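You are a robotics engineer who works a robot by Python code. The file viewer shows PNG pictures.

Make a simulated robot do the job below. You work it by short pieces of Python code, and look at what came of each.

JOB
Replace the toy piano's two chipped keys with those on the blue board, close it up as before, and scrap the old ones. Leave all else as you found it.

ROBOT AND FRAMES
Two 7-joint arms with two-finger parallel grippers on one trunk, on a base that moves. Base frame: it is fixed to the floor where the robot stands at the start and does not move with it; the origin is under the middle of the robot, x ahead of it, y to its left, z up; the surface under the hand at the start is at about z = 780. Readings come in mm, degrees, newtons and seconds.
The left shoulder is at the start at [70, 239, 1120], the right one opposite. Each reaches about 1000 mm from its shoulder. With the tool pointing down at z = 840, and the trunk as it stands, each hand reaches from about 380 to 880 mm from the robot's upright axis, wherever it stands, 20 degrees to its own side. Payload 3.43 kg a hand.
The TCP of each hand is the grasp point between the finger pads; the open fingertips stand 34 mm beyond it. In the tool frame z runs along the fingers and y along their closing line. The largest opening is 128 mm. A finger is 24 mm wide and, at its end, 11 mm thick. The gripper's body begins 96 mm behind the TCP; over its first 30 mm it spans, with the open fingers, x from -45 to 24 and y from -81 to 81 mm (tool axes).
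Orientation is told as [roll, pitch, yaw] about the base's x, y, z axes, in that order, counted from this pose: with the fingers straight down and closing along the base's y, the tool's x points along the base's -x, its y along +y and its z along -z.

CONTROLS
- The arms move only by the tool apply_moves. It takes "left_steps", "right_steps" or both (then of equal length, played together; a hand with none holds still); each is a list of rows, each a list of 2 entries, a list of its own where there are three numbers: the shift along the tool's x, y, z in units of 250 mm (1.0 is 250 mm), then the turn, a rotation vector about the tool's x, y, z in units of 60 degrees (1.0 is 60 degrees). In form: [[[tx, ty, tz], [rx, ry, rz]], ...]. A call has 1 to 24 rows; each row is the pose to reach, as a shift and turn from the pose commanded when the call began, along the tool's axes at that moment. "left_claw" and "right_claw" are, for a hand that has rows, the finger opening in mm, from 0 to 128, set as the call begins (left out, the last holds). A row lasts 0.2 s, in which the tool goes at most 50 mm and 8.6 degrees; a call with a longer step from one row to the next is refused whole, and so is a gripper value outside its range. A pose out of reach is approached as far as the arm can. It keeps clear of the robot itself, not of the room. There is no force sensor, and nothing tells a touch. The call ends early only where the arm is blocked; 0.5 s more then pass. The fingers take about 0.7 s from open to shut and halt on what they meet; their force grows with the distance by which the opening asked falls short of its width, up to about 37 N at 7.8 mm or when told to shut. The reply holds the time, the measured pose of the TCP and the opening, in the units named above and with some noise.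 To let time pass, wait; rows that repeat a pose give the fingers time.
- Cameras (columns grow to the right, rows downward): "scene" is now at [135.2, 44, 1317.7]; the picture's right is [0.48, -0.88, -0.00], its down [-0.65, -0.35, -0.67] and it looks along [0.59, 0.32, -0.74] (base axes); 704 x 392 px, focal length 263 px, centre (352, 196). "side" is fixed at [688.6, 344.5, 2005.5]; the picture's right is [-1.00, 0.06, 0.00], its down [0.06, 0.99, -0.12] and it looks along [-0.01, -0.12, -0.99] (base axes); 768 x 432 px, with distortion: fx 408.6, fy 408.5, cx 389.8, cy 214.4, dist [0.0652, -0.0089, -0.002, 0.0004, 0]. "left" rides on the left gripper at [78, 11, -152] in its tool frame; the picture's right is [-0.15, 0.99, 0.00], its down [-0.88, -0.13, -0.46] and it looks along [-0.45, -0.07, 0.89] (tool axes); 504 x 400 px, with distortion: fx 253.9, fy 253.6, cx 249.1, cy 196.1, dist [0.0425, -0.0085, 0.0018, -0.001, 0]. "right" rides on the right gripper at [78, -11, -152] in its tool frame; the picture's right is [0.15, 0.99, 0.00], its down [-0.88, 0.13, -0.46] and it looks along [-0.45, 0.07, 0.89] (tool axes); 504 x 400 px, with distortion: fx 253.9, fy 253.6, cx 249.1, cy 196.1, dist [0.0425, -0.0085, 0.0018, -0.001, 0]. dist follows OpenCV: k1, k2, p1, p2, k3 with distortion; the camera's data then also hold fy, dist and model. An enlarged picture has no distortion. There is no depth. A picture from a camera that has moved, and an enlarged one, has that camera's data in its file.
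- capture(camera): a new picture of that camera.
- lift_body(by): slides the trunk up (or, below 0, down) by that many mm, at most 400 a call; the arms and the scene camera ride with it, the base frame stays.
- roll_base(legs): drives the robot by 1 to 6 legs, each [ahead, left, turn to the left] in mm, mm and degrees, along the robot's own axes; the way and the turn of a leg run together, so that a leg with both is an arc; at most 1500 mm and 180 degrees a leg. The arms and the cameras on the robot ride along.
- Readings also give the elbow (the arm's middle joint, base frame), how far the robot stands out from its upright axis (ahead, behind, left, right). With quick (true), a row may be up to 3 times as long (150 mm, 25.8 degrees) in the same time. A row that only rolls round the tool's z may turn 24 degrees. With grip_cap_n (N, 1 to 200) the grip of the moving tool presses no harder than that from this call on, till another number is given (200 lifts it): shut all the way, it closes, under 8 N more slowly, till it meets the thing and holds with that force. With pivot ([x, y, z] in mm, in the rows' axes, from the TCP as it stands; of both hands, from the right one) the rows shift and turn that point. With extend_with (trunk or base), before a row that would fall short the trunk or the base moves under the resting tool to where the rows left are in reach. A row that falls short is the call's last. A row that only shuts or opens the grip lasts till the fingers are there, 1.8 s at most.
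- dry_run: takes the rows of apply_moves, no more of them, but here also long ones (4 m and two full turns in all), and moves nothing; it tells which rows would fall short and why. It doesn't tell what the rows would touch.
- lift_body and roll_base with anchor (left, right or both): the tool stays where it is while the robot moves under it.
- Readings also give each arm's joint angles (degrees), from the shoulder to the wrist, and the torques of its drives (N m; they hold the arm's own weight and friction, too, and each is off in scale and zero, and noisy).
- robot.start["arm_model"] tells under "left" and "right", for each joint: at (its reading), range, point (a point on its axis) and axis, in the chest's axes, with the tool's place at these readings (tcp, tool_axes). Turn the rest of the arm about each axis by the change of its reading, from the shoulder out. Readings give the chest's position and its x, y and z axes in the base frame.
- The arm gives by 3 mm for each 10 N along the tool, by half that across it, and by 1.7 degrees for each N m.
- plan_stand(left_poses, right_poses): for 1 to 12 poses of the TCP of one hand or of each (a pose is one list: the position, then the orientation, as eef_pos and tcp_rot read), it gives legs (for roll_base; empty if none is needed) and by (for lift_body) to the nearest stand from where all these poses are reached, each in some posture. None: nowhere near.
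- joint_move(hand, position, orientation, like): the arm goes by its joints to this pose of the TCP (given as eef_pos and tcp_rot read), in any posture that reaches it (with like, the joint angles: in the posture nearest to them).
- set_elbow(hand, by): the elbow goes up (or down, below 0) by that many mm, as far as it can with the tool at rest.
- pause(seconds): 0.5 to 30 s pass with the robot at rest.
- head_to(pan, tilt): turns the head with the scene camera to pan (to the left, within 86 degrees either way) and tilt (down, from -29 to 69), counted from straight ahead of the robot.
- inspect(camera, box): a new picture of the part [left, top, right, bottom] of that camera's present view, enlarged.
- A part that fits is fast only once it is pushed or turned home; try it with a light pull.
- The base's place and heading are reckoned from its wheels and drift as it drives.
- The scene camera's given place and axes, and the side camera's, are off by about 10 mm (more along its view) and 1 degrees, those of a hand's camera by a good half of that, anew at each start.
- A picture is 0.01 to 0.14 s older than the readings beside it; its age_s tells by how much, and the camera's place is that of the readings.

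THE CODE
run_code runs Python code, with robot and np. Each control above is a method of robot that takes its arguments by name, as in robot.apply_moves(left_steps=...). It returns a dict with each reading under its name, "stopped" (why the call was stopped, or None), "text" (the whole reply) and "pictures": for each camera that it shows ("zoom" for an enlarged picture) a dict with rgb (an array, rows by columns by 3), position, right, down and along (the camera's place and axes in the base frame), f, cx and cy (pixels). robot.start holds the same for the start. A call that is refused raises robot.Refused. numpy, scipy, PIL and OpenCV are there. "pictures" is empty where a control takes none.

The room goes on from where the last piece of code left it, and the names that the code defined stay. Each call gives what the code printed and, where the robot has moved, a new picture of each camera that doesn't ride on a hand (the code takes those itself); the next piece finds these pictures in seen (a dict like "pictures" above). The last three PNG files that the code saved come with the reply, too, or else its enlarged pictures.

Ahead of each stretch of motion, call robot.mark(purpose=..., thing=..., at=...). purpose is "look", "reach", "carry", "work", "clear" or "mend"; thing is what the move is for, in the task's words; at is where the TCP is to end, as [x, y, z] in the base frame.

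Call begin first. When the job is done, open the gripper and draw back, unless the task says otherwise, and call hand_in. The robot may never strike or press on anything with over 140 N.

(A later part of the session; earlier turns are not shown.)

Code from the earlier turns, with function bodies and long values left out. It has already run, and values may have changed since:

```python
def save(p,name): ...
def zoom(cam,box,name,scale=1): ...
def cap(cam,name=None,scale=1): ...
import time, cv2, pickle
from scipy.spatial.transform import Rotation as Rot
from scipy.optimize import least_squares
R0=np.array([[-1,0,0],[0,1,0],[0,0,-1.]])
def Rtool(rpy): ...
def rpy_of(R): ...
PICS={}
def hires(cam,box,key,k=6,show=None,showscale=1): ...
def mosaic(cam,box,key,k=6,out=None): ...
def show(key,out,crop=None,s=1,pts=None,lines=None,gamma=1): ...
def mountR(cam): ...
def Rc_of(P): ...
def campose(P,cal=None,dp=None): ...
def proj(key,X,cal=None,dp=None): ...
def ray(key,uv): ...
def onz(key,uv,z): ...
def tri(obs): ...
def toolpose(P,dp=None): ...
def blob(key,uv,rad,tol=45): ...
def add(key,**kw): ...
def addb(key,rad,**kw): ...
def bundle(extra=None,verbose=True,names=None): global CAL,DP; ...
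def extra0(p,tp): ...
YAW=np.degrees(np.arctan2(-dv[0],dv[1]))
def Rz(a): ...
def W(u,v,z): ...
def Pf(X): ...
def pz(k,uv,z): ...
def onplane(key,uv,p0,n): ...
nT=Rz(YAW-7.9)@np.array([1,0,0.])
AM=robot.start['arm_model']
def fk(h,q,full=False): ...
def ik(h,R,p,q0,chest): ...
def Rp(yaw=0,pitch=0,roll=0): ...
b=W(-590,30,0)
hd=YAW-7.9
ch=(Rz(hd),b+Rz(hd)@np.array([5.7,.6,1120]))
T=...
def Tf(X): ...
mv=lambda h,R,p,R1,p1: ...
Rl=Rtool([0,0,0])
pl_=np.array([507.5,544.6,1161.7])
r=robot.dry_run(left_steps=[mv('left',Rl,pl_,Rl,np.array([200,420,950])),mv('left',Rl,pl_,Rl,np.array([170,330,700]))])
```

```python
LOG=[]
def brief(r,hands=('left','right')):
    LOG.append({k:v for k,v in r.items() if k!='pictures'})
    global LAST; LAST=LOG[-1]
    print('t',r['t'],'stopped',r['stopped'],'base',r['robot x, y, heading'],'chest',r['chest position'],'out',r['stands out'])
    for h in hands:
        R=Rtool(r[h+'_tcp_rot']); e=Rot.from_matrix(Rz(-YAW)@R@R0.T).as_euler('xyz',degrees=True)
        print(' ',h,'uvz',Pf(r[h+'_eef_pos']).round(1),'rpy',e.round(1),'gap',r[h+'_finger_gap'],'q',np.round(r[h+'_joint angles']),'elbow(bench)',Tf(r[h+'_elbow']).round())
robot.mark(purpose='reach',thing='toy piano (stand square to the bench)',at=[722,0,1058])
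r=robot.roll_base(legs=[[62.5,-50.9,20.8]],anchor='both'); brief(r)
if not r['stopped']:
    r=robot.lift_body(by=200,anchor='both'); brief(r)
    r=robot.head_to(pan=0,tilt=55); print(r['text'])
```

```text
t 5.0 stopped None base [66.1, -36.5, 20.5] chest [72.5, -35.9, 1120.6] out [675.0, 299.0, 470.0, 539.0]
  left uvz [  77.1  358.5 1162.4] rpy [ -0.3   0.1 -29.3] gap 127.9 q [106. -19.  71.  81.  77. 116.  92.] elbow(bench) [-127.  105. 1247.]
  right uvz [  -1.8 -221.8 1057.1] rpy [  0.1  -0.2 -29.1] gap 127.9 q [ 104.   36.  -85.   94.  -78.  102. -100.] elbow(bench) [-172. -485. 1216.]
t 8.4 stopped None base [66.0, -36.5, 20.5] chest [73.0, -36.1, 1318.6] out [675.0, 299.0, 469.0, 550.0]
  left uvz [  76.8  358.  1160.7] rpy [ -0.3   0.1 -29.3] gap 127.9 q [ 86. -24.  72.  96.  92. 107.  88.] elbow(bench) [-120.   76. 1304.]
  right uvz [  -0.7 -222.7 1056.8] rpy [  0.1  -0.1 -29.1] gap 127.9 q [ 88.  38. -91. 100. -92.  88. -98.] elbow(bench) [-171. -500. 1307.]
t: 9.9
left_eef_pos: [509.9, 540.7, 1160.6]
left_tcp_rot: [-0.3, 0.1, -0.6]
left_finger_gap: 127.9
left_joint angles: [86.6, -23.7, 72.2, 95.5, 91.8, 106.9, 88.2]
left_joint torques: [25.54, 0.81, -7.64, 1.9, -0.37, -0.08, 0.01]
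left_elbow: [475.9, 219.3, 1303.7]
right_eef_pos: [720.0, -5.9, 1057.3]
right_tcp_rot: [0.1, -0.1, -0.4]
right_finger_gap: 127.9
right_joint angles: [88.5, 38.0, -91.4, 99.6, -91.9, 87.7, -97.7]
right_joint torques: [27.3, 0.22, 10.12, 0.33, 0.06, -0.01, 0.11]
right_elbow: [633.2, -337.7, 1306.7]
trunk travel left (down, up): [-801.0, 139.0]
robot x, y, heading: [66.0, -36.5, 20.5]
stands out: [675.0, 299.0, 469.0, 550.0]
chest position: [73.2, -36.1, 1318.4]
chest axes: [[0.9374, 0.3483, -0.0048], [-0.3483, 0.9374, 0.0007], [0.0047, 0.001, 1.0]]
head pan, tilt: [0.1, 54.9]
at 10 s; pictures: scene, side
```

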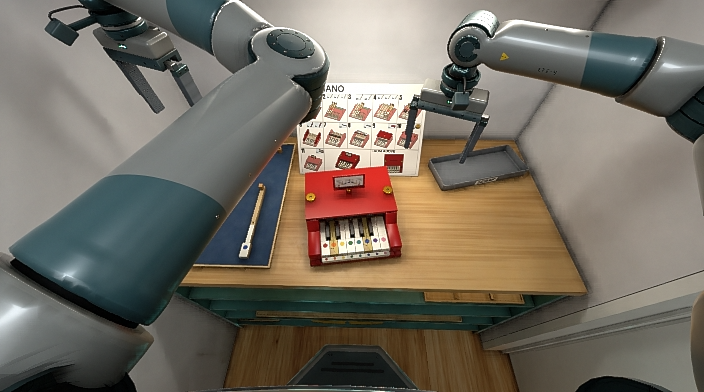

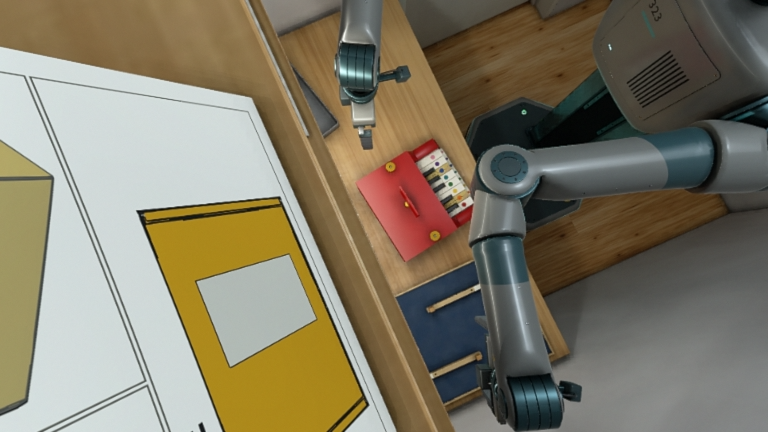

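```python
brief(r)
from scipy.spatial.transform import Slerp
CMD={h:(Rtool(LAST[h+'_tcp_rot']),np.array(LAST[h+'_eef_pos'])) for h in ('left','right')}
def plan(h,wps,vmax=220.,wmax=38.,acc=450.,blend=40.,vend=None,start=None):
    """rows (R,p) at 0.2 s through way points (R,p[,blend[,vmax]]), corners rounded, eased at both ends"""
    R_,p_=start or CMD[h]
    Rs=[R_]+[w[0] for w in wps]; ps=[np.array(p_,float)]+[np.array(w[1],float) for w in wps]
    bl=[0]+[w[2] if len(w)>2 and w[2] is not None else blend for w in wps]; vm=[w[3] if len(w)>3 else vmax for w in wps]
    n=len(wps); rv=[Rot.from_matrix(Rs[i].T@Rs[i+1]).as_rotvec() for i in range(n)]
    L=[max(np.linalg.norm(ps[i+1]-ps[i]),np.degrees(np.linalg.norm(rv[i]))*3,1e-3) for i in range(n)]
    S=np.r_[0,np.cumsum(L)]; bw=[0]+[min(bl[i],L[i-1]/2,L[i]/2) for i in range(1,n)]+[0]
    def ramp(x,b): return np.maximum(x,0) if b<=0 else np.where(x<-b,0,np.where(x>b,x,(x+b)**2/(4*b)))
    s=np.linspace(0,S[-1],max(60,int(S[-1]/1.5)))
    fr=[(ramp(s-S[i],bw[i])-ramp(s-S[i+1],bw[i+1]))/L[i] for i in range(n)]
    P=ps[0]+sum(fr[i][:,None]*(ps[i+1]-ps[i]) for i in range(n))
    Q=Rot.from_matrix(np.repeat(Rs[0][None],len(s),0))
    for i in range(n): Q=Q*Rot.from_rotvec(fr[i][:,None]*rv[i])
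    ds=s[1]; dp=np.linalg.norm(np.diff(P,axis=0),axis=1); dr=np.degrees((Q[:-1].inv()*Q[1:]).magnitude())
    seg=np.clip(np.searchsorted(S,s[:-1]+ds/2)-1,0,n-1)
    v=ds/np.maximum(np.maximum(dp/np.array(vm)[seg],dr/wmax),1e-9); v=np.r_[0,np.minimum(v[:-1],v[1:]),0]
    for i in range(1,len(v)): v[i]=min(v[i],np.sqrt(v[i-1]**2+2*acc*ds))
    for i in range(len(v)-2,-1,-1): v[i]=min(v[i],np.sqrt(v[i+1]**2+2*acc*ds))
    t=np.r_[0,np.cumsum(2*ds/(v[1:]+v[:-1]))]; N=max(1,int(np.ceil(t[-1]/0.2)))
    tt=np.linspace(0,t[-1],N+1)[1:]; sl=Slerp(t,Q)
    return [(sl(x).as_matrix(),np.array([np.interp(x,t,P[:,j]) for j in range(3)])) for x in tt]
def rel(h,rows,start=None):
    R,p=start or CMD[h]
    return [[(R.T@(p1-p)/250).tolist(),(np.degrees(Rot.from_matrix(R.T@R1).as_rotvec())/60).tolist()] for R1,p1 in rows]
def dry(h,rows):
    if len(rows)>24: rows=[rows[int(i)] for i in np.linspace(0,len(rows)-1,24)]
    print(h,len(rows),robot.dry_run(**{h+'_steps':rel(h,rows)})['text'])
def run(left=None,right=None,lclaw=None,rclaw=None,cap=None,quiet=False):
    rows={h:list(x) for h,x in (('left',left),('right',right)) if x is not None}
    N=max(len(x) for x in rows.values())
    for h in rows: rows[h]+=[rows[h][-1]]*(N-len(rows[h]))
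    nc=int(np.ceil(N/24)); cuts=np.linspace(0,N,nc+1).round().astype(int)
    for c in range(nc):
        kw={h+'_steps':rel(h,rows[h][cuts[c]:cuts[c+1]]) for h in rows}
        if c==0:
            if lclaw is not None: kw['left_claw']=lclaw
            if rclaw is not None: kw['right_claw']=rclaw
            if cap is not None: kw['grip_cap_n']=cap
        r=robot.apply_moves(**kw)
        for h in rows: CMD[h]=rows[h][cuts[c+1]-1]
        if r['stopped'] or 'short' in r['text']: print('!!!',r['text']); break
    brief(r,list(rows))
    for h in rows:
        dR=np.degrees(Rot.from_matrix(Rtool(r[h+'_tcp_rot'])@CMD[h][0].T).as_rotvec())@Rz(YAW)
        print('   read-cmd',((np.array(r[h+'_eef_pos'])-CMD[h][1])@Rz(YAW)).round(1),dR.round(2),'tq',r[h+'_joint torques'])
    if r['stopped']: raise RuntimeError('stopped: '+str(r['stopped']))
    return r
for wps in ([(Rp(0,30),W(-40,0,1010))],
            [(Rp(-10,30),W(100,330,950)),(Rp(0,30),W(-20,0,1010))],
            [(Rp(-10,40),W(120,330,950)),(Rp(0,40),W(-20,0,1010))]):
    dry('left',plan('left',wps))
mosaic('scene',[295,160,410,275],'s2a',out='a.png'); mosaic('scene',[225,135,305,275],'s2b',out='b.png')
PICS['s2a']['view']=PICS['s2b']['view']='s2'
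```

```text
t 9.9 stopped None base [66.0, -36.5, 20.5] chest [73.2, -36.1, 1318.4] out [675.0, 299.0, 469.0, 550.0]
  left uvz [  76.3  357.6 1160.6] rpy [ -0.3   0.1 -29.3] gap 127.9 q [ 87. -24.  72.  96.  92. 107.  88.] elbow(bench) [-120.   76. 1304.]
  right uvz [  -2.1 -222.7 1057.3] rpy [  0.1  -0.1 -29.1] gap 127.9 q [ 88.  38. -91. 100. -92.  88. -98.] elbow(bench) [-171. -500. 1307.]
left 12 left hand would fall short: row 2, 3, 4, 5, 6, 7, 8, 9, 10, 11, 12 (row 2: joint 2, 6 at its end (1 is at the shoulder); short by 11.0 mm and 1.0 degrees; another posture of the arm reaches the last pose; with extend_with the robot looks for a place from which the rows are in reach)
left 16 left hand would fall short: row 4, 5, 6, 7, 8, 9, 10, 11, 12, 13, 14, 15, 16 (row 4: the arm would meet the robot's body; short by 8.0 mm and 1.0 degrees; another posture of the arm reaches the last pose; with extend_with the robot looks for a place from which the rows are in reach)
left 17 left hand would fall short: row 5, 6, 7, 8, 9, 10, 11, 12, 13, 14, 15, 16, 17 (row 5: the arm would meet the robot's body; short by 34.0 mm and 7.0 degrees; another posture of the arm reaches the last pose; with extend_with the robot looks for a place from which the rows are in reach)
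at 10 s; pictures: scene, side, a.png, b.png
```

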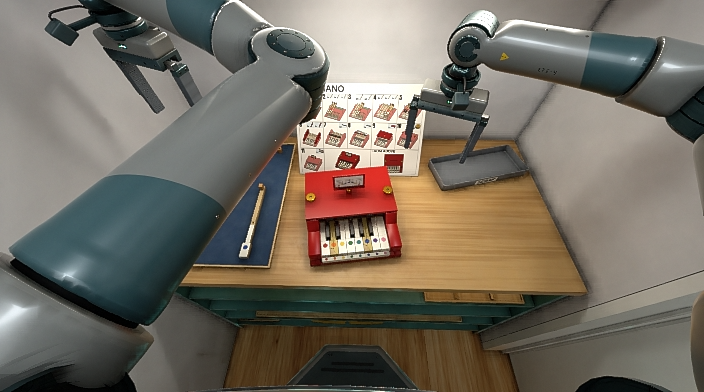

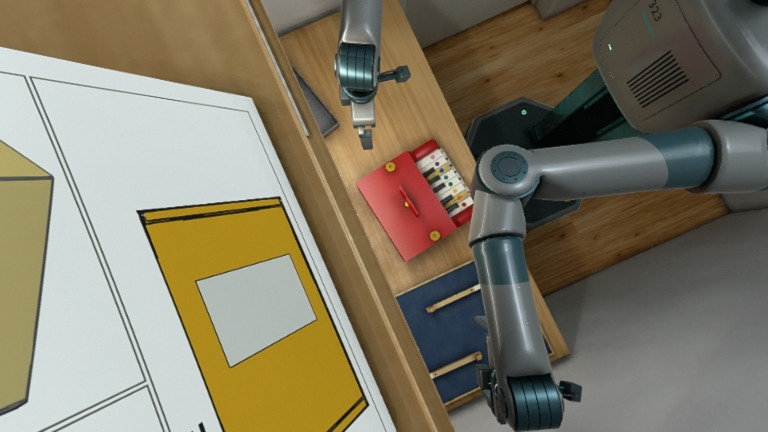

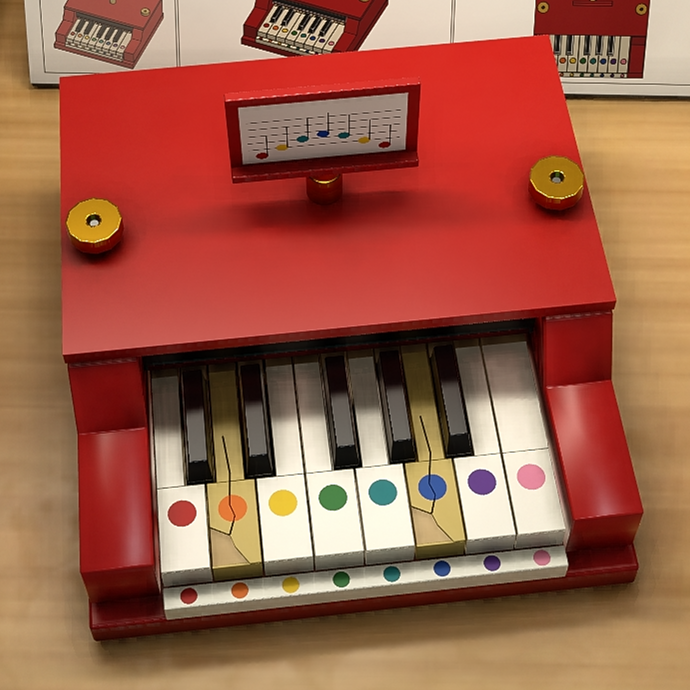

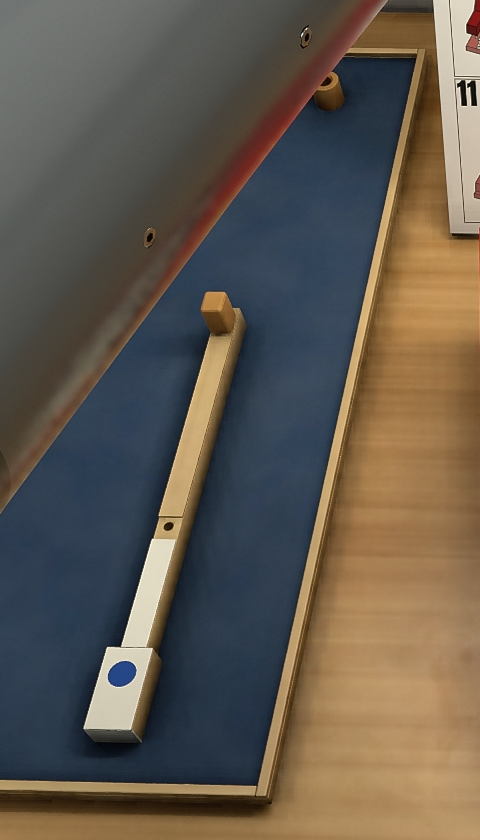

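```python
def chest(): return (np.array(LAST['chest axes']).T,np.array(LAST['chest position']))
def ik_sw(h,R,p,q3,q0):
    Rc,pc=chest(); Rl=Rc.T@R; pl=Rc.T@(p-pc)
    def f(q):
        Rt,pt=fk(h,q); return np.r_[pt-pl,300*Rot.from_matrix(Rl.T@Rt).as_rotvec(),(q[2]-q3)]
    s=least_squares(f,q0); return s.x,np.linalg.norm(s.fun)
def sim(h,qa,qb):
    Rc,pc=chest(); A=Rc@fk(h,qa)[1]+pc; B=Rc@fk(h,qb)[1]+pc
    for t in np.linspace(0,1,7):
        q=qa+(qb-qa)*t; Rt,pt,pts=fk(h,q,True); X=Rc@pt+pc
        d=(B-A)/np.linalg.norm(B-A); dev=np.linalg.norm((X-A)-np.clip((X-A)@d,0,np.linalg.norm(B-A))*d)
        print('  tcp',Tf(X).round(),'dev',round(dev),'wrist',Tf(Rc@pts[5]+pc).round(),'elb',Tf(Rc@pts[3]+pc).round(),'toolz',((Rc@Rt[:,2])@Rz(YAW-7.9)).round(2))
qa=np.array(LAST['left_joint angles'])
Rg=Rp(0,35); pg=W(8,0,938)
for q3 in (-45,-70):
  for back in (90,):
    qb,e=ik_sw('left',Rg,pg-back*Rg[:,2],q3,np.array([40,10,-50,100,-40,80,100.])); print(q3,back,qb.round(),e); sim('left',qa,qb)
for q3 in (-10,-30):
    qb,e=ik_sw('left',Rp(-8,35),W(60,230,1000),q3,np.array([40,10,-20,100,-10,80,100.])); print(q3,qb.round(),e); sim('left',qa,qb)
```

```text
-45 90 [  31.   -1.  -45.  122.   -8. -123.   48.] 1.9436090486790364e-10
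  tcp [  21.  365. 1165.] dev 0 wrist [  21.  365. 1401.] elb [-117.   72. 1305.] toolz [ 0. -0. -1.]
  tcp [ -30.  556. 1314.] dev 248 wrist [  -3.  354. 1433.] elb [-115.   94. 1248.] toolz [-0.12  0.85 -0.51]
  tcp [ -31.  511. 1559.] dev 424 wrist [ -18.  303. 1448.] elb [-125.  115. 1189.] toolz [-0.06  0.88  0.47]
  tcp [  52.  265. 1650.] dev 497 wrist [ -29.  224. 1433.] elb [-145.  133. 1128.] toolz [0.34 0.18 0.92]
  tcp [ 128.   25. 1494.] dev 454 wrist [ -50.  131. 1381.] elb [-178.  151. 1069.] toolz [ 0.75 -0.45  0.48]
  tcp [ 100.  -61. 1221.] dev 254 wrist [ -96.   43. 1300.] elb [-223.  169. 1013.] toolz [ 0.83 -0.44 -0.34]
  tcp [ -43.   -6. 1012.] dev 0 wrist [-177.  -25. 1205.] elb [-281.  189.  964.] toolz [ 0.57  0.08 -0.82]
-70 90 [  53.   14.  -70.  122.   23. -118.   86.] 1.5084413826528577e-12
  tcp [  21.  365. 1165.] dev 0 wrist [  21.  365. 1401.] elb [-117.   72. 1305.] toolz [ 0. -0. -1.]
  tcp [ -24.  565. 1376.] dev 294 wrist [ -20.  358. 1489.] elb [-107.  110. 1276.] toolz [-0.02  0.88 -0.48]
  tcp [ -73.  489. 1670.] dev 528 wrist [ -50.  292. 1542.] elb [-104.  145. 1242.] toolz [-0.1   0.83  0.54]
  tcp [ -50.  181. 1774.] dev 640 wrist [ -67.  191. 1539.] elb [-109.  179. 1204.] toolz [ 0.07 -0.04  1.  ]
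  tcp [  12. -100. 1583.] dev 565 wrist [ -83.   85. 1473.] elb [-121.  212. 1161.] toolz [ 0.4  -0.79  0.47]
  tcp [  27. -153. 1252.] dev 291 wrist [-115.    6. 1352.] elb [-142.  248. 1117.] toolz [ 0.6  -0.68 -0.42]
  tcp [ -43.   -6. 1012.] dev 0 wrist [-177.  -25. 1205.] elb [-173.  288. 1075.] toolz [ 0.57  0.08 -0.82]
-10 [-57. 188. -10. 123. -16. -36. 202.] 1.8011832801549763e-10
  tcp [  21.  365. 1165.] dev 0 wrist [  21.  365. 1401.] elb [-117.   72. 1305.] toolz [ 0. -0. -1.]
  tcp [-302.  722. 1220.] dev 485 wrist [-135.  605. 1339.] elb [-144.  329. 1144.] toolz [-0.71  0.49 -0.5 ]
  tcp [-457.  690. 1572.] dev 707 wrist [-271.  667. 1429.] elb [-327.  546. 1118.] toolz [-0.79  0.1   0.61]
  tcp [-217.  444. 1714.] dev 603 wrist [-253.  588. 1530.] elb [-479.  645. 1286.] toolz [ 0.15 -0.61  0.78]
  tcp [  32.  301. 1478.] dev 319 wrist [-146.  455. 1504.] elb [-453.  594. 1517.] toolz [ 0.75 -0.65 -0.11]
  tcp [  80.  291. 1192.] dev 95 wrist [ -81.  333. 1360.] elb [-282.  412. 1620.] toolz [ 0.68 -0.18 -0.71]
  tcp [  28.  236. 1000.] dev 0 wrist [-107.  236. 1193.] elb [-145.  163. 1521.] toolz [ 0.57 -0.   -0.82]
-30 [-65. 208. -30. 123. -35. -48. 237.] 3.687409073603788e-13
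  tcp [  21.  365. 1165.] dev 0 wrist [  21.  365. 1401.] elb [-117.   72. 1305.] toolz [ 0. -0. -1.]
  tcp [-325.  732. 1265.] dev 515 wrist [-144.  612. 1356.] elb [-153.  352. 1140.] toolz [-0.77  0.51 -0.39]
  tcp [-409.  634. 1637.] dev 694 wrist [-259.  653. 1456.] elb [-356.  574. 1142.] toolz [-0.63 -0.08  0.77]
  tcp [-107.  392. 1649.] dev 501 wrist [-213.  561. 1523.] elb [-492.  646. 1352.] toolz [ 0.45 -0.71  0.53]
  tcp [  68.  351. 1346.] dev 187 wrist [-119.  445. 1454.] elb [-417.  542. 1583.] toolz [ 0.79 -0.4  -0.46]
  tcp [  75.  373. 1146.] dev 57 wrist [ -83.  348. 1319.] elb [-228.  304. 1622.] toolz [ 0.67  0.11 -0.73]
  tcp [  28.  236. 1000.] dev 0 wrist [-107.  236. 1193.] elb [-159.   31. 1457.] toolz [ 0.57 -0.   -0.82]
at 10 s; pictures: none, as the robot has not moved
```

```python
def ik_sw(h,R,p,q3,q0):
    Rc,pc=chest(); Rl=Rc.T@R; pl=Rc.T@(p-pc); rg=np.array(AM[h]['range']).copy(); rg[5]=[0,150]; rg[6]=[-400,400]
    def f(q):
        Rt,pt=fk(h,q); return np.r_[pt-pl,300*Rot.from_matrix(Rl.T@Rt).as_rotvec(),(q[2]-q3)]
    s=least_squares(f,q0,bounds=(rg[:,0],rg[:,1])); return s.x,np.linalg.norm(s.fun)
for q3 in (-75,-90):
    qb,e=ik_sw('left',Rg,pg-70*Rg[:,2],q3,np.array([60,10,-80,110,-140,100,-90.])); print(q3,qb.round(),e)
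    qb,e=ik_sw('left',Rg,pg-70*Rg[:,2],q3,np.array([60,10,-80,110,-140,100,150.])); print(q3,qb.round(),e); sim('left',qa,qb)
for q3 in (-10,-30,-50):
    qb,e=ik_sw('left',Rp(-8,20),W(110,300,960),q3,np.array([40,10,-20,100,-10,80,100.])); print(q3,qb.round(),e); sim('left',qa,qb)
```

```text
-75 [  56.   16.  -75.  120. -154.  113.  -90.] 1.9687822529540963e-12
-75 [  56.   16.  -75.  120. -154.  113.  270.] 1.006138746027788e-12
  tcp [  21.  365. 1165.] dev 0 wrist [  21.  365. 1401.] elb [-117.   72. 1305.] toolz [ 0. -0. -1.]
  tcp [-155.  441. 1323.] dev 249 wrist [ -20.  357. 1497.] elb [-106.  112. 1280.] toolz [-0.57  0.36 -0.74]
  tcp [-271.  310. 1473.] dev 428 wrist [ -51.  287. 1555.] elb [-102.  150. 1250.] toolz [-0.93  0.1  -0.35]
  tcp [-267.   82. 1473.] dev 481 wrist [ -67.  181. 1551.] elb [-105.  185. 1215.] toolz [-0.85 -0.42 -0.33]
  tcp [-178.  -70. 1318.] dev 356 wrist [ -80.   74. 1478.] elb [-116.  220. 1175.] toolz [-0.42 -0.61 -0.68]
  tcp [ -81.  -78. 1125.] dev 157 wrist [-107.   -2. 1347.] elb [-135.  259. 1134.] toolz [ 0.11 -0.32 -0.94]
  tcp [-32.  -4. 995.] dev 0 wrist [-166.  -23. 1189.] elb [-164.  302. 1094.] toolz [ 0.57  0.08 -0.82]
-90 [  70.   17.  -90.  120. -144.  105.  -76.] 4.798019995651592e-13
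-90 [  70.   17.  -90.  120. -144.  105.  284.] 1.869755514631045e-11
  tcp [  21.  365. 1165.] dev 0 wrist [  21.  365. 1401.] elb [-117.   72. 1305.] toolz [ 0. -0. -1.]
  tcp [-150.  447. 1351.] dev 266 wrist [ -30.  348. 1529.] elb [-104.  113. 1297.] toolz [-0.51  0.42 -0.75]
  tcp [-286.  311. 1509.] dev 464 wrist [ -75.  261. 1603.] elb [ -98.  151. 1284.] toolz [-0.89  0.21 -0.4 ]
  tcp [-305.   72. 1501.] dev 527 wrist [-101.  139. 1599.] elb [ -96.  187. 1264.] toolz [-0.87 -0.29 -0.41]
  tcp [-220.  -88. 1336.] dev 396 wrist [-113.   27. 1512.] elb [ -99.  224. 1237.] toolz [-0.45 -0.49 -0.75]
  tcp [-105.  -92. 1135.] dev 180 wrist [-127.  -34. 1363.] elb [-108.  265. 1207.] toolz [ 0.09 -0.24 -0.97]
  tcp [-32.  -4. 995.] dev 0 wrist [-166.  -23. 1189.] elb [-126.  313. 1176.] toolz [ 0.57  0.08 -0.82]
-10 [  31.   24.  -10.  103. -154.  108.  195.] 6.955006117764743e-13
  tcp [  21.  365. 1165.] dev 0 wrist [  21.  365. 1401.] elb [-117.   72. 1305.] toolz [ 0. -0. -1.]
  tcp [-159.  460. 1239.] dev 217 wrist [   3.  404. 1401.] elb [-108.  126. 1244.] toolz [-0.69  0.24 -0.69]
  tcp [-242.  405. 1385.] dev 346 wrist [  -7.  416. 1397.] elb [-115.  180. 1181.] toolz [-1.   -0.05 -0.05]
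  tcp [-175.  256. 1450.] dev 362 wrist [  -6.  406. 1380.] elb [-139.  233. 1122.] toolz [-0.71 -0.64  0.29]
  tcp [ -31.  146. 1344.] dev 288 wrist [  -0.  380. 1341.] elb [-178.  285. 1069.] toolz [-0.13 -0.99  0.01]
  tcp [  68.  170. 1131.] dev 182 wrist [   2.  345. 1274.] elb [-228.  336. 1027.] toolz [ 0.28 -0.74 -0.61]
  tcp [ 68. 312. 960.] dev 0 wrist [ -13.  312. 1182.] elb [-288.  385.  998.] toolz [ 0.34 -0.   -0.94]
-30 [  37.   39.  -30.  103. -138.   97.  212.] 4.968319223282975e-13
  tcp [  21.  365. 1165.] dev 0 wrist [  21.  365. 1401.] elb [-117.   72. 1305.] toolz [ 0. -0. -1.]
  tcp [-156.  484. 1263.] dev 235 wrist [  -6.  414. 1430.] elb [-103.  143. 1252.] toolz [-0.64  0.3  -0.71]
  tcp [-254.  429. 1423.] dev 383 wrist [ -20.  422. 1450.] elb [-108.  214. 1198.] toolz [-0.99  0.03 -0.11]
  tcp [-201.  262. 1491.] dev 407 wrist [ -15.  400. 1443.] elb [-132.  283. 1147.] toolz [-0.79 -0.58  0.2 ]
  tcp [ -57.  134. 1378.] dev 323 wrist [  -0.  362. 1397.] elb [-172.  350. 1105.] toolz [-0.24 -0.97 -0.08]
  tcp [  54.  157. 1150.] dev 198 wrist [   8.  328. 1306.] elb [-224.  413. 1076.] toolz [ 0.19 -0.72 -0.66]
  tcp [ 68. 312. 960.] dev 0 wrist [ -13.  312. 1182.] elb [-286.  472. 1063.] toolz [ 0.34 -0.   -0.94]
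-50 [  48.   48.  -50.  103. -129.   86.  222.] 2.9612189947734473e-13
  tcp [  21.  365. 1165.] dev 0 wrist [  21.  365. 1401.] elb [-117.   72. 1305.] toolz [ 0. -0. -1.]
  tcp [-154.  501. 1295.] dev 257 wrist [ -15.  414. 1465.] elb [ -99.  153. 1266.] toolz [-0.59  0.37 -0.72]
  tcp [-265.  436. 1472.] dev 426 wrist [ -33.  409. 1507.] elb [-101.  234. 1226.] toolz [-0.98  0.11 -0.15]
  tcp [-222.  243. 1538.] dev 462 wrist [ -25.  369. 1507.] elb [-122.  312. 1188.] toolz [-0.83 -0.53  0.13]
  tcp [ -74.  102. 1410.] dev 372 wrist [  -1.  323. 1448.] elb [-160.  386. 1156.] toolz [-0.31 -0.94 -0.16]
  tcp [  49.  135. 1166.] dev 223 wrist [  13.  298. 1333.] elb [-212.  455. 1135.] toolz [ 0.15 -0.69 -0.71]
  tcp [ 68. 312. 960.] dev 0 wrist [ -13.  312. 1182.] elb [-277.  518. 1130.] toolz [ 0.34 -0.   -0.94]
at 10 s; pictures: none, as the robot has not moved
```

```python
from scipy.optimize import minimize
def ik_sw(h,R,p,q3,q0):
    Rc,pc=chest(); Rl=Rc.T@R; pl=Rc.T@(p-pc); rg=np.array(AM[h]['range']).copy(); rg[5]=[0,150] if q0[5]>0 else [-150,0]; rg[6]=[-400,400]
    def f(q):
        Rt,pt=fk(h,q); return np.r_[pt-pl,300*Rot.from_matrix(Rl.T@Rt).as_rotvec(),(q[2]-q3)]
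    s=least_squares(f,q0,bounds=(rg[:,0],rg[:,1])); return s.x,np.linalg.norm(s.fun)
Rg=Rp(0,30); pg=W(9,0,938); ppre=W(-30,40,1040)
qb,e=ik_sw('left',Rg,ppre,-88,np.array([70,17,-90,120,36,-105,104.])); print(qb.round(),e)
Rc,pc=chest()
def cost(qm):
    c=0
    for q0,q1 in ((qa,qm),(qm,qb)):
        X=[];A=Rc@fk('left',q0)[1]+pc;B=Rc@fk('left',q1)[1]+pc; d=(B-A)/np.linalg.norm(B-A)
        for t in np.linspace(0,1,9):
            q=q0+(q1-q0)*t; Rt,pt,pts=fk('left',q,True); x=Rc@pt+pc; X.append(x)
            dev=np.linalg.norm((x-A)-np.clip((x-A)@d,0,np.linalg.norm(B-A))*d); c+=max(0,dev-150)*5+max(0,min(A[2],B[2])-30-x[2])*5
            for y in (Tf(x),Tf(Rc@pts[5]+pc)):
                c+=5*max(0,min(y[0]+10,y[2]-1230))+5*max(0,y[1]-430)+5*max(0,-20-y[1])+5*max(0,1030-y[2])
            el=Tf(Rc@pts[3]+pc); c+=5*max(0,el[1]-450)+5*max(0,960-el[2])
            c+=30*max(0,-24+(86-q[0])*0.55-q[1])
        c+=np.linalg.norm(np.diff(X,axis=0),axis=1).sum()*0.5+np.abs(q1-q0).max()*2+np.abs(q1-q0).sum()*.3
    return c
best=None
for q0 in ([40,5,10,90,60,0,90],[45,15,-30,90,60,-10,90],[45,0,30,90,70,10,90]):
    s=minimize(cost,np.array(q0,float),method='Powell',options=dict(maxfev=1500,xtol=.5))
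    print(s.fun,s.x.round())
    if best is None or s.fun<best.fun: best=s
qm=best.x; sim('left',qa,qm); print(); sim('left',qm,qb)
```

```text
[  77.   23.  -88.  124.   49. -102.  104.] 3.105024088176005e-13
4739.984982961544 [ -27.   38.  -30.  194. -221.    4.   91.]
5350.070081495068 [  66.   34.  -14.  169. -196.   37.  130.]
4711.853703467746 [ -24.   37.  -29.  193. -180.  -13.  103.]
  tcp [  21.  365. 1165.] dev 0 wrist [  21.  365. 1401.] elb [-117.   72. 1305.] toolz [ 0. -0. -1.]
  tcp [-267.  517. 1257.] dev 230 wrist [ -77.  422. 1361.] elb [-122.  141. 1179.] toolz [-0.8   0.4  -0.44]
  tcp [-368.  380. 1452.] dev 154 wrist [-160.  398. 1342.] elb [-177.  210. 1061.] toolz [-0.88 -0.08  0.47]
  tcp [-297.  195. 1485.] dev 142 wrist [-231.  331. 1303.] elb [-274.  278.  972.] toolz [-0.28 -0.57  0.77]
  tcp [-283.  113. 1423.] dev 165 wrist [-323.  267. 1248.] elb [-397.  343.  927.] toolz [ 0.17 -0.65  0.74]
  tcp [-398.  116. 1411.] dev 117 wrist [-446.  245. 1219.] elb [-526.  406.  932.] toolz [ 0.2  -0.55  0.81]
  tcp [-558.  190. 1476.] dev 0 wrist [-557.  278. 1257.] elb [-637.  464.  986.] toolz [-0.   -0.37  0.93]

  tcp [-558.  190. 1476.] dev 0 wrist [-557.  278. 1257.] elb [-637.  464.  986.] toolz [-0.   -0.37  0.93]
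  tcp [-486.  214. 1453.] dev 48 wrist [-487.  240. 1218.] elb [-540.  445.  955.] toolz [ 0.01 -0.11  0.99]
  tcp [-339.  190. 1420.] dev 107 wrist [-416.  194. 1197.] elb [-436.  427.  953.] toolz [ 0.33 -0.02  0.94]
  tcp [-183.   90. 1351.] dev 145 wrist [-348.  143. 1192.] elb [-333.  408.  982.] toolz [ 0.7  -0.23  0.68]
  tcp [ -79.  -20. 1230.] dev 148 wrist [-283.   93. 1197.] elb [-241.  390. 1041.] toolz [ 0.87 -0.48  0.14]
  tcp [ -36.  -44. 1098.] dev 96 wrist [-219.   50. 1214.] elb [-169.  373. 1125.] toolz [ 0.78 -0.4  -0.49]
  tcp [ -35.   35. 1040.] dev 0 wrist [-152.   19. 1244.] elb [-124.  356. 1228.] toolz [ 0.5   0.07 -0.87]
at 10 s; pictures: none, as the robot has not moved
```

```python
def cost(qm,v=False):
    c=0
    for q0,q1 in ((qa,qm),(qm,qb)):
        X=[];A=Rc@fk('left',q0)[1]+pc;B=Rc@fk('left',q1)[1]+pc; d=(B-A)/np.linalg.norm(B-A)
        for t in np.linspace(0,1,9):
            q=q0+(q1-q0)*t; Rt,pt,pts=fk('left',q,True); x=Rc@pt+pc; X.append(x)
            dev=np.linalg.norm((x-A)-np.clip((x-A)@d,0,np.linalg.norm(B-A))*d); c+=max(0,dev-170)*5+max(0,min(A[2],B[2])-30-x[2])*5
            for y in (Tf(x),Tf(Rc@pts[5]+pc)):
                c+=5*max(0,min(y[0]-25,y[2]-1230))+5*max(0,y[1]-450)+5*max(0,-20-y[1])+5*max(0,1000-y[2])+5*max(0,y[0]-230)
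            el=Tf(Rc@pts[3]+pc); c+=5*max(0,el[1]-450)+5*max(0,min(950-el[2],el[0]+320))
            c+=30*max(0,min(0,-24+(86-q[0])*0.55)-q[1])
        c+=np.linalg.norm(np.diff(X,axis=0),axis=1).sum()*0.5+np.abs(q1-q0).max()*2+np.abs(q1-q0).sum()*.3
    return c
bd=[(0,80),(0,40),(-80,70),(40,125),(0,150),(-60,60),(0,160)]
best=None
for q0 in ([20,5,0,90,65,0,90],[25,15,-20,90,60,-20,90],[30,5,20,90,120,10,90]):
    s=minimize(cost,np.array(q0,float),method='Nelder-Mead',bounds=bd,options=dict(maxfev=1200,initial_simplex=np.array(q0,float)+np.r_[np.zeros((1,7)),np.eye(7)*12]))
    print(s.fun,s.x.round())
    if best is None or s.fun<best.fun: best=s
qm=best.x; sim('left',qa,qm); print(); sim('left',qm,qb)
```

```text
7882.542228342176 [ 11.  33. -26.  92.   1.  59.  80.]
7808.564249452503 [  4.  20. -15. 101.   0.  22. 104.]
8381.859240646723 [  9.  11.   8.  88. 150. -60.  95.]
  tcp [  21.  365. 1165.] dev 0 wrist [  21.  365. 1401.] elb [-117.   72. 1305.] toolz [ 0. -0. -1.]
  tcp [ -67.  516. 1176.] dev 175 wrist [  12.  396. 1363.] elb [-116.  122. 1212.] toolz [-0.33  0.51 -0.8 ]
  tcp [-125.  587. 1266.] dev 285 wrist [   8.  400. 1319.] elb [-142.  171. 1121.] toolz [-0.57  0.79 -0.23]
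  tcp [-105.  558. 1365.] dev 306 wrist [   7.  381. 1258.] elb [-195.  220. 1039.] toolz [-0.47  0.75  0.45]
  tcp [ -21.  448. 1383.] dev 237 wrist [  -6.  346. 1171.] elb [-269.  267.  974.] toolz [-0.06  0.43  0.9 ]
  tcp [  58.  301. 1272.] dev 130 wrist [ -47.  304. 1061.] elb [-359.  314.  932.] toolz [ 0.44 -0.01  0.9 ]
  tcp [  50.  173. 1058.] dev 0 wrist [-133.  266.  942.] elb [-457.  360.  918.] toolz [ 0.78 -0.4   0.49]

  tcp [  50.  173. 1058.] dev 0 wrist [-133.  266.  942.] elb [-457.  360.  918.] toolz [ 0.78 -0.4   0.49]
  tcp [  95.   74. 1099.] dev 102 wrist [ -91.  194. 1019.] elb [-377.  357.  938.] toolz [ 0.79 -0.51  0.34]
  tcp [  98.  -24. 1117.] dev 163 wrist [ -78.  131. 1091.] elb [-303.  354.  974.] toolz [ 0.75 -0.66  0.11]
  tcp [  67.  -94. 1107.] dev 178 wrist [ -85.   80. 1152.] elb [-239.  353. 1023.] toolz [ 0.65 -0.74 -0.19]
  tcp [  22. -111. 1073.] dev 161 wrist [-106.   44. 1197.] elb [-187.  352. 1084.] toolz [ 0.54 -0.66 -0.52]
  tcp [ -15.  -64. 1040.] dev 101 wrist [-130.   24. 1227.] elb [-148.  354. 1153.] toolz [ 0.49 -0.37 -0.79]
  tcp [ -35.   35. 1040.] dev 0 wrist [-152.   19. 1244.] elb [-124.  356. 1228.] toolz [ 0.5   0.07 -0.87]
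at 10 s; pictures: none, as the robot has not moved
```

```python
from scipy.optimize import differential_evolution
def fkv(h,Q):
    m=AM[h]; N=len(Q); R=np.repeat(np.eye(3)[None],N,0); t=np.zeros((N,3)); pts=[]
    for i in range(7):
        p=np.array(m['point'][i]); a=np.array(m['axis'][i]); a=a/np.linalg.norm(a)
        pts.append(R@p+t); Ri=Rot.from_rotvec(np.radians(Q[:,i]-m['at'][i])[:,None]*a).as_matrix()
        t=np.einsum('nij,nj->ni',R,p-Ri@p)+t; R=R@Ri
    return R@np.array(m['tool_axes']).T,R@np.array(m['tcp'])+t,pts
ts=np.linspace(0,1,11)
def legcost(q0,q1):
    N=len(q1); Q=(q0[:,None]+(q1-q0)[:,None]*ts[None,:,None]).reshape(-1,7)
    Rt,pt,pts=fkv('left',Q); B=lambda x:Tf(x@Rc.T+pc).reshape(N,-1,3)
    X=B(pt+Rt[:,:,2]*20); H=B(pt-Rt[:,:,2]*120); Wr=B(pts[5]); E=B(pts[3]); P=B(pt); Q=Q.reshape(N,-1,7); m=lambda x:np.maximum(x,0)
    A=P[:,:1];D=P[:,-1:]-A;L=np.linalg.norm(D,axis=2,keepdims=True); s=np.clip(((P-A)*D).sum(2,keepdims=True)/L**2,0,1)
    dev=np.linalg.norm(P-A-s*D,axis=2); v=m(dev-175)+m(np.minimum(P[:,:1,2],P[:,-1:,2])-30-P[...,2])
    for y,rr in ((X,100),(H,115),(Wr,85)):
        v=v+m(np.minimum(y[...,0]-(140-rr),y[...,2]-(1375-rr)))+m(y[...,1]-(575-rr))+m(y[...,0]-(370-rr))+m(-110+rr-y[...,1])
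        v=v+m(np.minimum(np.minimum(y[...,0]-(200-rr),1037+rr-y[...,2]),190+rr-y[...,1]))+m(np.minimum(952+rr-y[...,2],60+rr-y[...,1]))+m(830+rr-y[...,2])+m(-330+rr-y[...,0])
    v=v+m(E[...,1]-460)+m(np.minimum(940-E[...,2],E[...,0]+330))+6*m(np.minimum(0,-24+(86-Q[...,0])*0.6)-Q[...,1])
    return v.sum(1),np.linalg.norm(np.diff(P,axis=1),axis=2).sum(1)*0.6+np.abs(q1-q0).max(1)*2+np.abs(q1-q0).sum(1)*.3
def c2(x):
    x=x.T; a=legcost(np.repeat(qa[None],len(x),0),x); b=legcost(x,np.repeat(qb[None],len(x),0)); return 10*(a[0]+b[0])+a[1]+b[1]
s=differential_evolution(c2,[(0,110),(-15,50),(-90,90),(40,138),(-60,155),(-80,80),(0,160)],vectorized=True,updating='deferred',popsize=30,maxiter=150,seed=1,polish=False)
qm=s.x; print(s.fun,qm.round(),legcost(qa[None],qm[None]),legcost(qm[None],qb[None])); sim('left',qa,qm); print(); sim('left',qm,qb)
def c3(x):
    x=x.T; a=legcost(np.repeat(qa[None],len(x),0),x[:,:7]); b=legcost(x[:,:7],x[:,7:]); c=legcost(x[:,7:],np.repeat(qb[None],len(x),0)); return 10*(a[0]+b[0]+c[0])+a[1]+b[1]+c[1]
s3=differential_evolution(c3,[(0,110),(-20,50),(-90,90),(40,138),(-60,155),(-100,100),(0,160)]*2,vectorized=True,updating='deferred',popsize=20,maxiter=400,seed=1,polish=False)
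print(s3.fun,s3.x.round().reshape(2,7)); sim('left',qa,s3.x[:7]); print(); sim('left',s3.x[:7],s3.x[7:]); print(); sim('left',s3.x[7:],qb)
```

```text
12648.146859535107 [ 58.  21. -21. 138. -60. -80.  57.] (array([785.21442477]), array([1226.63575877])) (array([278.22235887]), array([787.14326435]))
  tcp [  21.  365. 1165.] dev 0 wrist [  21.  365. 1401.] elb [-117.   72. 1305.] toolz [ 0. -0. -1.]
  tcp [-114.  571. 1310.] dev 232 wrist [ -37.  402. 1455.] elb [-104.  122. 1278.] toolz [-0.32  0.72 -0.62]
  tcp [-228.  581. 1549.] dev 270 wrist [ -90.  396. 1500.] elb [ -99.  171. 1248.] toolz [-0.59  0.78  0.21]
  tcp [-222.  453. 1720.] dev 213 wrist [-129.  357. 1525.] elb [-103.  219. 1218.] toolz [-0.39  0.41  0.82]
  tcp [-137.  343. 1753.] dev 175 wrist [-155.  300. 1521.] elb [-114.  266. 1187.] toolz [0.08 0.18 0.98]
  tcp [ -80.  319. 1689.] dev 113 wrist [-173.  240. 1486.] elb [-133.  312. 1158.] toolz [0.39 0.33 0.86]
  tcp [-103.  344. 1581.] dev 0 wrist [-192.  192. 1425.] elb [-159.  357. 1132.] toolz [0.38 0.65 0.66]

  tcp [-103.  344. 1581.] dev 0 wrist [-192.  192. 1425.] elb [-159.  357. 1132.] toolz [0.38 0.65 0.66]
  tcp [ -15.  235. 1556.] dev 115 wrist [-181.  147. 1414.] elb [-150.  355. 1149.] toolz [0.71 0.37 0.6 ]
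  tcp [  43.  123. 1488.] dev 191 wrist [-173.  106. 1394.] elb [-143.  353. 1165.] toolz [0.91 0.07 0.4 ]
  tcp [  66.   35. 1383.] dev 216 wrist [-167.   70. 1366.] elb [-136.  352. 1181.] toolz [ 0.99 -0.15  0.07]
  tcp [  56.  -12. 1259.] dev 185 wrist [-162.   43. 1330.] elb [-131.  353. 1197.] toolz [ 0.92 -0.23 -0.3 ]
  tcp [  20.  -10. 1137.] dev 107 wrist [-157.   26. 1289.] elb [-127.  354. 1213.] toolz [ 0.75 -0.15 -0.64]
  tcp [ -35.   35. 1040.] dev 0 wrist [-152.   19. 1244.] elb [-124.  356. 1228.] toolz [ 0.5   0.07 -0.87]
2005.844522917205 [[ 73. -15.   4.  91.  74.  79.  78.]
 [ 55.  34.   2. 122.  83. -77.  81.]]
  tcp [  21.  365. 1165.] dev 0 wrist [  21.  365. 1401.] elb [-117.   72. 1305.] toolz [ 0. -0. -1.]
  tcp [  23.  413. 1220.] dev 50 wrist [  20.  350. 1447.] elb [-115.   79. 1294.] toolz [ 0.01  0.27 -0.96]
  tcp [  23.  445. 1286.] dev 83 wrist [  19.  321. 1487.] elb [-113.   86. 1283.] toolz [ 0.02  0.52 -0.85]
  tcp [  22.  457. 1359.] dev 97 wrist [  18.  282. 1518.] elb [-113.   91. 1271.] toolz [ 0.02  0.74 -0.67]
  tcp [  21.  446. 1434.] dev 88 wrist [  17.  234. 1538.] elb [-113.   96. 1258.] toolz [ 0.02  0.9  -0.44]
  tcp [  21.  412. 1505.] dev 56 wrist [  16.  179. 1545.] elb [-114.  100. 1244.] toolz [ 0.02  0.98 -0.17]
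  tcp [  21.  355. 1566.] dev 0 wrist [  15.  120. 1540.] elb [-116.  104. 1228.] toolz [0.03 0.99 0.11]

  tcp [  21.  355. 1566.] dev 0 wrist [  15.  120. 1540.] elb [-116.  104. 1228.] toolz [0.03 0.99 0.11]
  tcp [  14.  386. 1648.] dev 88 wrist [   6.  187. 1520.] elb [-110.  165. 1203.] toolz [0.03 0.84 0.54]
  tcp [   3.  363. 1707.] dev 143 wrist [ -12.  246. 1502.] elb [-114.  227. 1180.] toolz [0.07 0.49 0.87]
  tcp [  -1.  302. 1721.] dev 166 wrist [ -39.  296. 1488.] elb [-127.  288. 1162.] toolz [0.16 0.02 0.99]
  tcp [   2.  232. 1677.] dev 162 wrist [ -71.  335. 1477.] elb [-148.  349. 1148.] toolz [ 0.31 -0.44  0.84]
  tcp [   5.  188. 1578.] dev 109 wrist [-107.  364. 1469.] elb [-177.  406. 1141.] toolz [ 0.48 -0.75  0.46]
  tcp [  -6.  193. 1448.] dev 0 wrist [-144.  384. 1464.] elb [-212.  460. 1142.] toolz [ 0.58 -0.81 -0.07]

  tcp [  -6.  193. 1448.] dev 0 wrist [-144.  384. 1464.] elb [-212.  460. 1142.] toolz [ 0.58 -0.81 -0.07]
  tcp [   9.  115. 1381.] dev 53 wrist [-116.  302. 1454.] elb [-192.  441. 1155.] toolz [ 0.53 -0.79 -0.31]
  tcp [   9.   55. 1308.] dev 83 wrist [-103.  222. 1432.] elb [-173.  422. 1168.] toolz [ 0.48 -0.71 -0.52]
  tcp [   0.   17. 1232.] dev 90 wrist [-103.  149. 1398.] elb [-157.  404. 1183.] toolz [ 0.44 -0.56 -0.7 ]
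  tcp [ -13.    1. 1159.] dev 76 wrist [-113.   88. 1354.] elb [-144.  386. 1197.] toolz [ 0.42 -0.37 -0.83]
  tcp [ -26.    9. 1094.] dev 45 wrist [-131.   44. 1302.] elb [-133.  370. 1212.] toolz [ 0.44 -0.15 -0.88]
  tcp [ -35.   35. 1040.] dev 0 wrist [-152.   19. 1244.] elb [-124.  356. 1228.] toolz [ 0.5   0.07 -0.87]
at 10 s; pictures: none, as the robot has not moved
```

```python
res_=[]
for seed,bds in enumerate([[(20,85),(-20,30),(0,90),(50,125),(80,158),(0,110),(30,160),(0,70),(-10,40),(-60,40),(60,130),(20,158),(-90,20),(20,160)],
                           [(-20,50),(-10,30),(-20,60),(70,135),(90,158),(-20,90),(30,160),(0,70),(-10,50),(-80,20),(70,135),(0,158),(-100,0),(20,160)],
                           [(0,90),(-20,30),(-20,90),(50,135),(0,158),(-20,110),(30,160),(0,70),(-10,50),(-80,20),(70,135),(-150,100),(-30,100),(-160,160)]]):
    s=differential_evolution(c3,bds,vectorized=True,updating='deferred',popsize=20,maxiter=400,seed=seed,polish=False,tol=1e-4)
    x=s.x; res_.append(x); print(s.fun,x.round().reshape(2,7),[np.round(legcost(a[None],b[None]),0).ravel() for a,b in ((qa,x[:7]),(x[:7],x[7:]),(x[7:],qb))])
for x in res_[:2]:
    print('---'); sim('left',qa,x[:7]); print(); sim('left',x[:7],x[7:]); print(); sim('left',x[7:],qb)
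```

```text
1973.7938882331928 [[ 74. -17.   8.  93.  80.  75.  92.]
 [ 52.  34.   6. 117.  86. -72.  99.]] [array([  0., 442.]), array([  0., 672.]), array([ 29., 566.])]
2213.7480411963415 [[ 50.  -2. -20. 135. 135.  90.  90.]
 [ 70.  35.  -8. 101. 107. -67. 100.]] [array([ 10., 571.]), array([  0., 669.]), array([ 29., 583.])]
2213.69844008897 [[ 79. -20.  29.  84.  49.  84.  92.]
 [  0.  33.  10. 129. -57. -30.  92.]] [array([  0., 349.]), array([  0., 611.]), array([ 51., 749.])]
---
  tcp [  21.  365. 1165.] dev 0 wrist [  21.  365. 1401.] elb [-117.   72. 1305.] toolz [ 0. -0. -1.]
  tcp [  26.  413. 1218.] dev 47 wrist [  18.  350. 1445.] elb [-115.   78. 1295.] toolz [ 0.04  0.26 -0.96]
  tcp [  30.  446. 1282.] dev 79 wrist [  15.  324. 1484.] elb [-114.   83. 1285.] toolz [ 0.06  0.51 -0.86]
  tcp [  32.  460. 1354.] dev 92 wrist [  12.  289. 1515.] elb [-114.   87. 1274.] toolz [ 0.09  0.73 -0.68]
  tcp [  34.  453. 1430.] dev 84 wrist [   9.  244. 1538.] elb [-114.   91. 1263.] toolz [ 0.11  0.88 -0.46]
  tcp [  35.  423. 1503.] dev 53 wrist [   6.  194. 1550.] elb [-115.   94. 1250.] toolz [ 0.12  0.97 -0.2 ]
  tcp [  36.  371. 1568.] dev 0 wrist [   2.  138. 1550.] elb [-117.   97. 1236.] toolz [0.14 0.99 0.08]

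  tcp [  36.  371. 1568.] dev 0 wrist [   2.  138. 1550.] elb [-117.   97. 1236.] toolz [0.14 0.99 0.08]
  tcp [  25.  407. 1642.] dev 83 wrist [  -0.  205. 1523.] elb [-110.  159. 1206.] toolz [0.11 0.86 0.5 ]
  tcp [  13.  391. 1696.] dev 132 wrist [ -13.  264. 1499.] elb [-114.  222. 1179.] toolz [0.11 0.54 0.84]
  tcp [   9.  339. 1711.] dev 149 wrist [ -34.  315. 1480.] elb [-128.  285. 1157.] toolz [0.18 0.1  0.98]
  tcp [  15.  274. 1673.] dev 143 wrist [ -61.  358. 1466.] elb [-151.  346. 1140.] toolz [ 0.32 -0.36  0.88]
  tcp [  21.  228. 1583.] dev 97 wrist [ -92.  391. 1456.] elb [-182.  405. 1130.] toolz [ 0.48 -0.69  0.54]
  tcp [  14.  224. 1460.] dev 0 wrist [-124.  415. 1450.] elb [-220.  460. 1129.] toolz [ 0.58 -0.81  0.04]

  tcp [  14.  224. 1460.] dev 0 wrist [-124.  415. 1450.] elb [-220.  460. 1129.] toolz [ 0.58 -0.81  0.04]
  tcp [  28.  131. 1392.] dev 62 wrist [ -96.  325. 1445.] elb [-197.  441. 1144.] toolz [ 0.52 -0.82 -0.23]
  tcp [  25.   60. 1315.] dev 96 wrist [ -84.  237. 1427.] elb [-177.  422. 1160.] toolz [ 0.46 -0.75 -0.47]
  tcp [  11.   15. 1236.] dev 103 wrist [ -88.  157. 1396.] elb [-160.  403. 1176.] toolz [ 0.42 -0.6  -0.68]
  tcp [  -7.   -2. 1160.] dev 86 wrist [-103.   92. 1354.] elb [-145.  386. 1193.] toolz [ 0.41 -0.4  -0.82]
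  tcp [ -24.    6. 1093.] dev 49 wrist [-126.   45. 1302.] elb [-133.  370. 1210.] toolz [ 0.43 -0.16 -0.89]
  tcp [ -35.   35. 1040.] dev 0 wrist [-152.   19. 1244.] elb [-124.  356. 1228.] toolz [ 0.5   0.07 -0.87]
---
  tcp [  21.  365. 1165.] dev 0 wrist [  21.  365. 1401.] elb [-117.   72. 1305.] toolz [ 0. -0. -1.]
  tcp [  16.  432. 1216.] dev 83 wrist [ -20.  370. 1440.] elb [-112.   94. 1269.] toolz [ 0.16  0.26 -0.95]
  tcp [  12.  467. 1282.] dev 146 wrist [ -56.  344. 1472.] elb [-113.  114. 1230.] toolz [ 0.29  0.52 -0.8 ]
  tcp [  13.  463. 1354.] dev 175 wrist [ -86.  295. 1486.] elb [-119.  133. 1191.] toolz [ 0.42  0.71 -0.56]
  tcp [  19.  415. 1415.] dev 161 wrist [-114.  231. 1478.] elb [-131.  151. 1150.] toolz [ 0.56  0.78 -0.27]
  tcp [  25.  329. 1449.] dev 101 wrist [-145.  165. 1447.] elb [-149.  169. 1109.] toolz [0.72 0.7  0.01]
  tcp [  19.  216. 1446.] dev 0 wrist [-184.  107. 1396.] elb [-173.  187. 1068.] toolz [0.86 0.46 0.21]

  tcp [  19.  216. 1446.] dev 0 wrist [-184.  107. 1396.] elb [-173.  187. 1068.] toolz [0.86 0.46 0.21]
  tcp [   8.  238. 1559.] dev 54 wrist [-145.  135. 1411.] elb [-158.  235. 1088.] toolz [0.65 0.44 0.63]
  tcp [ -21.  222. 1643.] dev 93 wrist [-111.  173. 1430.] elb [-149.  283. 1113.] toolz [0.38 0.21 0.9 ]
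  tcp [ -42.  183. 1683.] dev 128 wrist [ -83.  220. 1453.] elb [-146.  330. 1140.] toolz [ 0.17 -0.16  0.97]
  tcp [ -40.  145. 1676.] dev 125 wrist [ -64.  275. 1480.] elb [-150.  375. 1169.] toolz [ 0.1  -0.55  0.83]
  tcp [ -17.  138. 1631.] dev 82 wrist [ -56.  337. 1510.] elb [-160.  419. 1199.] toolz [ 0.17 -0.84  0.51]
  tcp [  10.  180. 1567.] dev 0 wrist [ -61.  404. 1541.] elb [-176.  460. 1229.] toolz [ 0.3  -0.95  0.11]

  tcp [  10.  180. 1567.] dev 0 wrist [ -61.  404. 1541.] elb [-176.  460. 1229.] toolz [ 0.3  -0.95  0.11]
  tcp [  30.   92. 1464.] dev 65 wrist [ -43.  310. 1517.] elb [-164.  441. 1230.] toolz [ 0.31 -0.92 -0.23]
  tcp [  32.   34. 1356.] dev 95 wrist [ -40.  223. 1479.] elb [-153.  423. 1230.] toolz [ 0.31 -0.8  -0.52]
  tcp [  22.    5. 1254.] dev 95 wrist [ -52.  146. 1428.] elb [-143.  405. 1230.] toolz [ 0.31 -0.6  -0.74]
  tcp [   5.   -0. 1165.] dev 74 wrist [ -76.   85. 1370.] elb [-135.  387. 1230.] toolz [ 0.34 -0.36 -0.87]
  tcp [ -15.   12. 1094.] dev 40 wrist [-111.   42. 1307.] elb [-129.  371. 1229.] toolz [ 0.4  -0.13 -0.91]
  tcp [ -35.   35. 1040.] dev 0 wrist [-152.   19. 1244.] elb [-124.  356. 1228.] toolz [ 0.5   0.07 -0.87]
at 10 s; pictures: none, as the robot has not moved
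```

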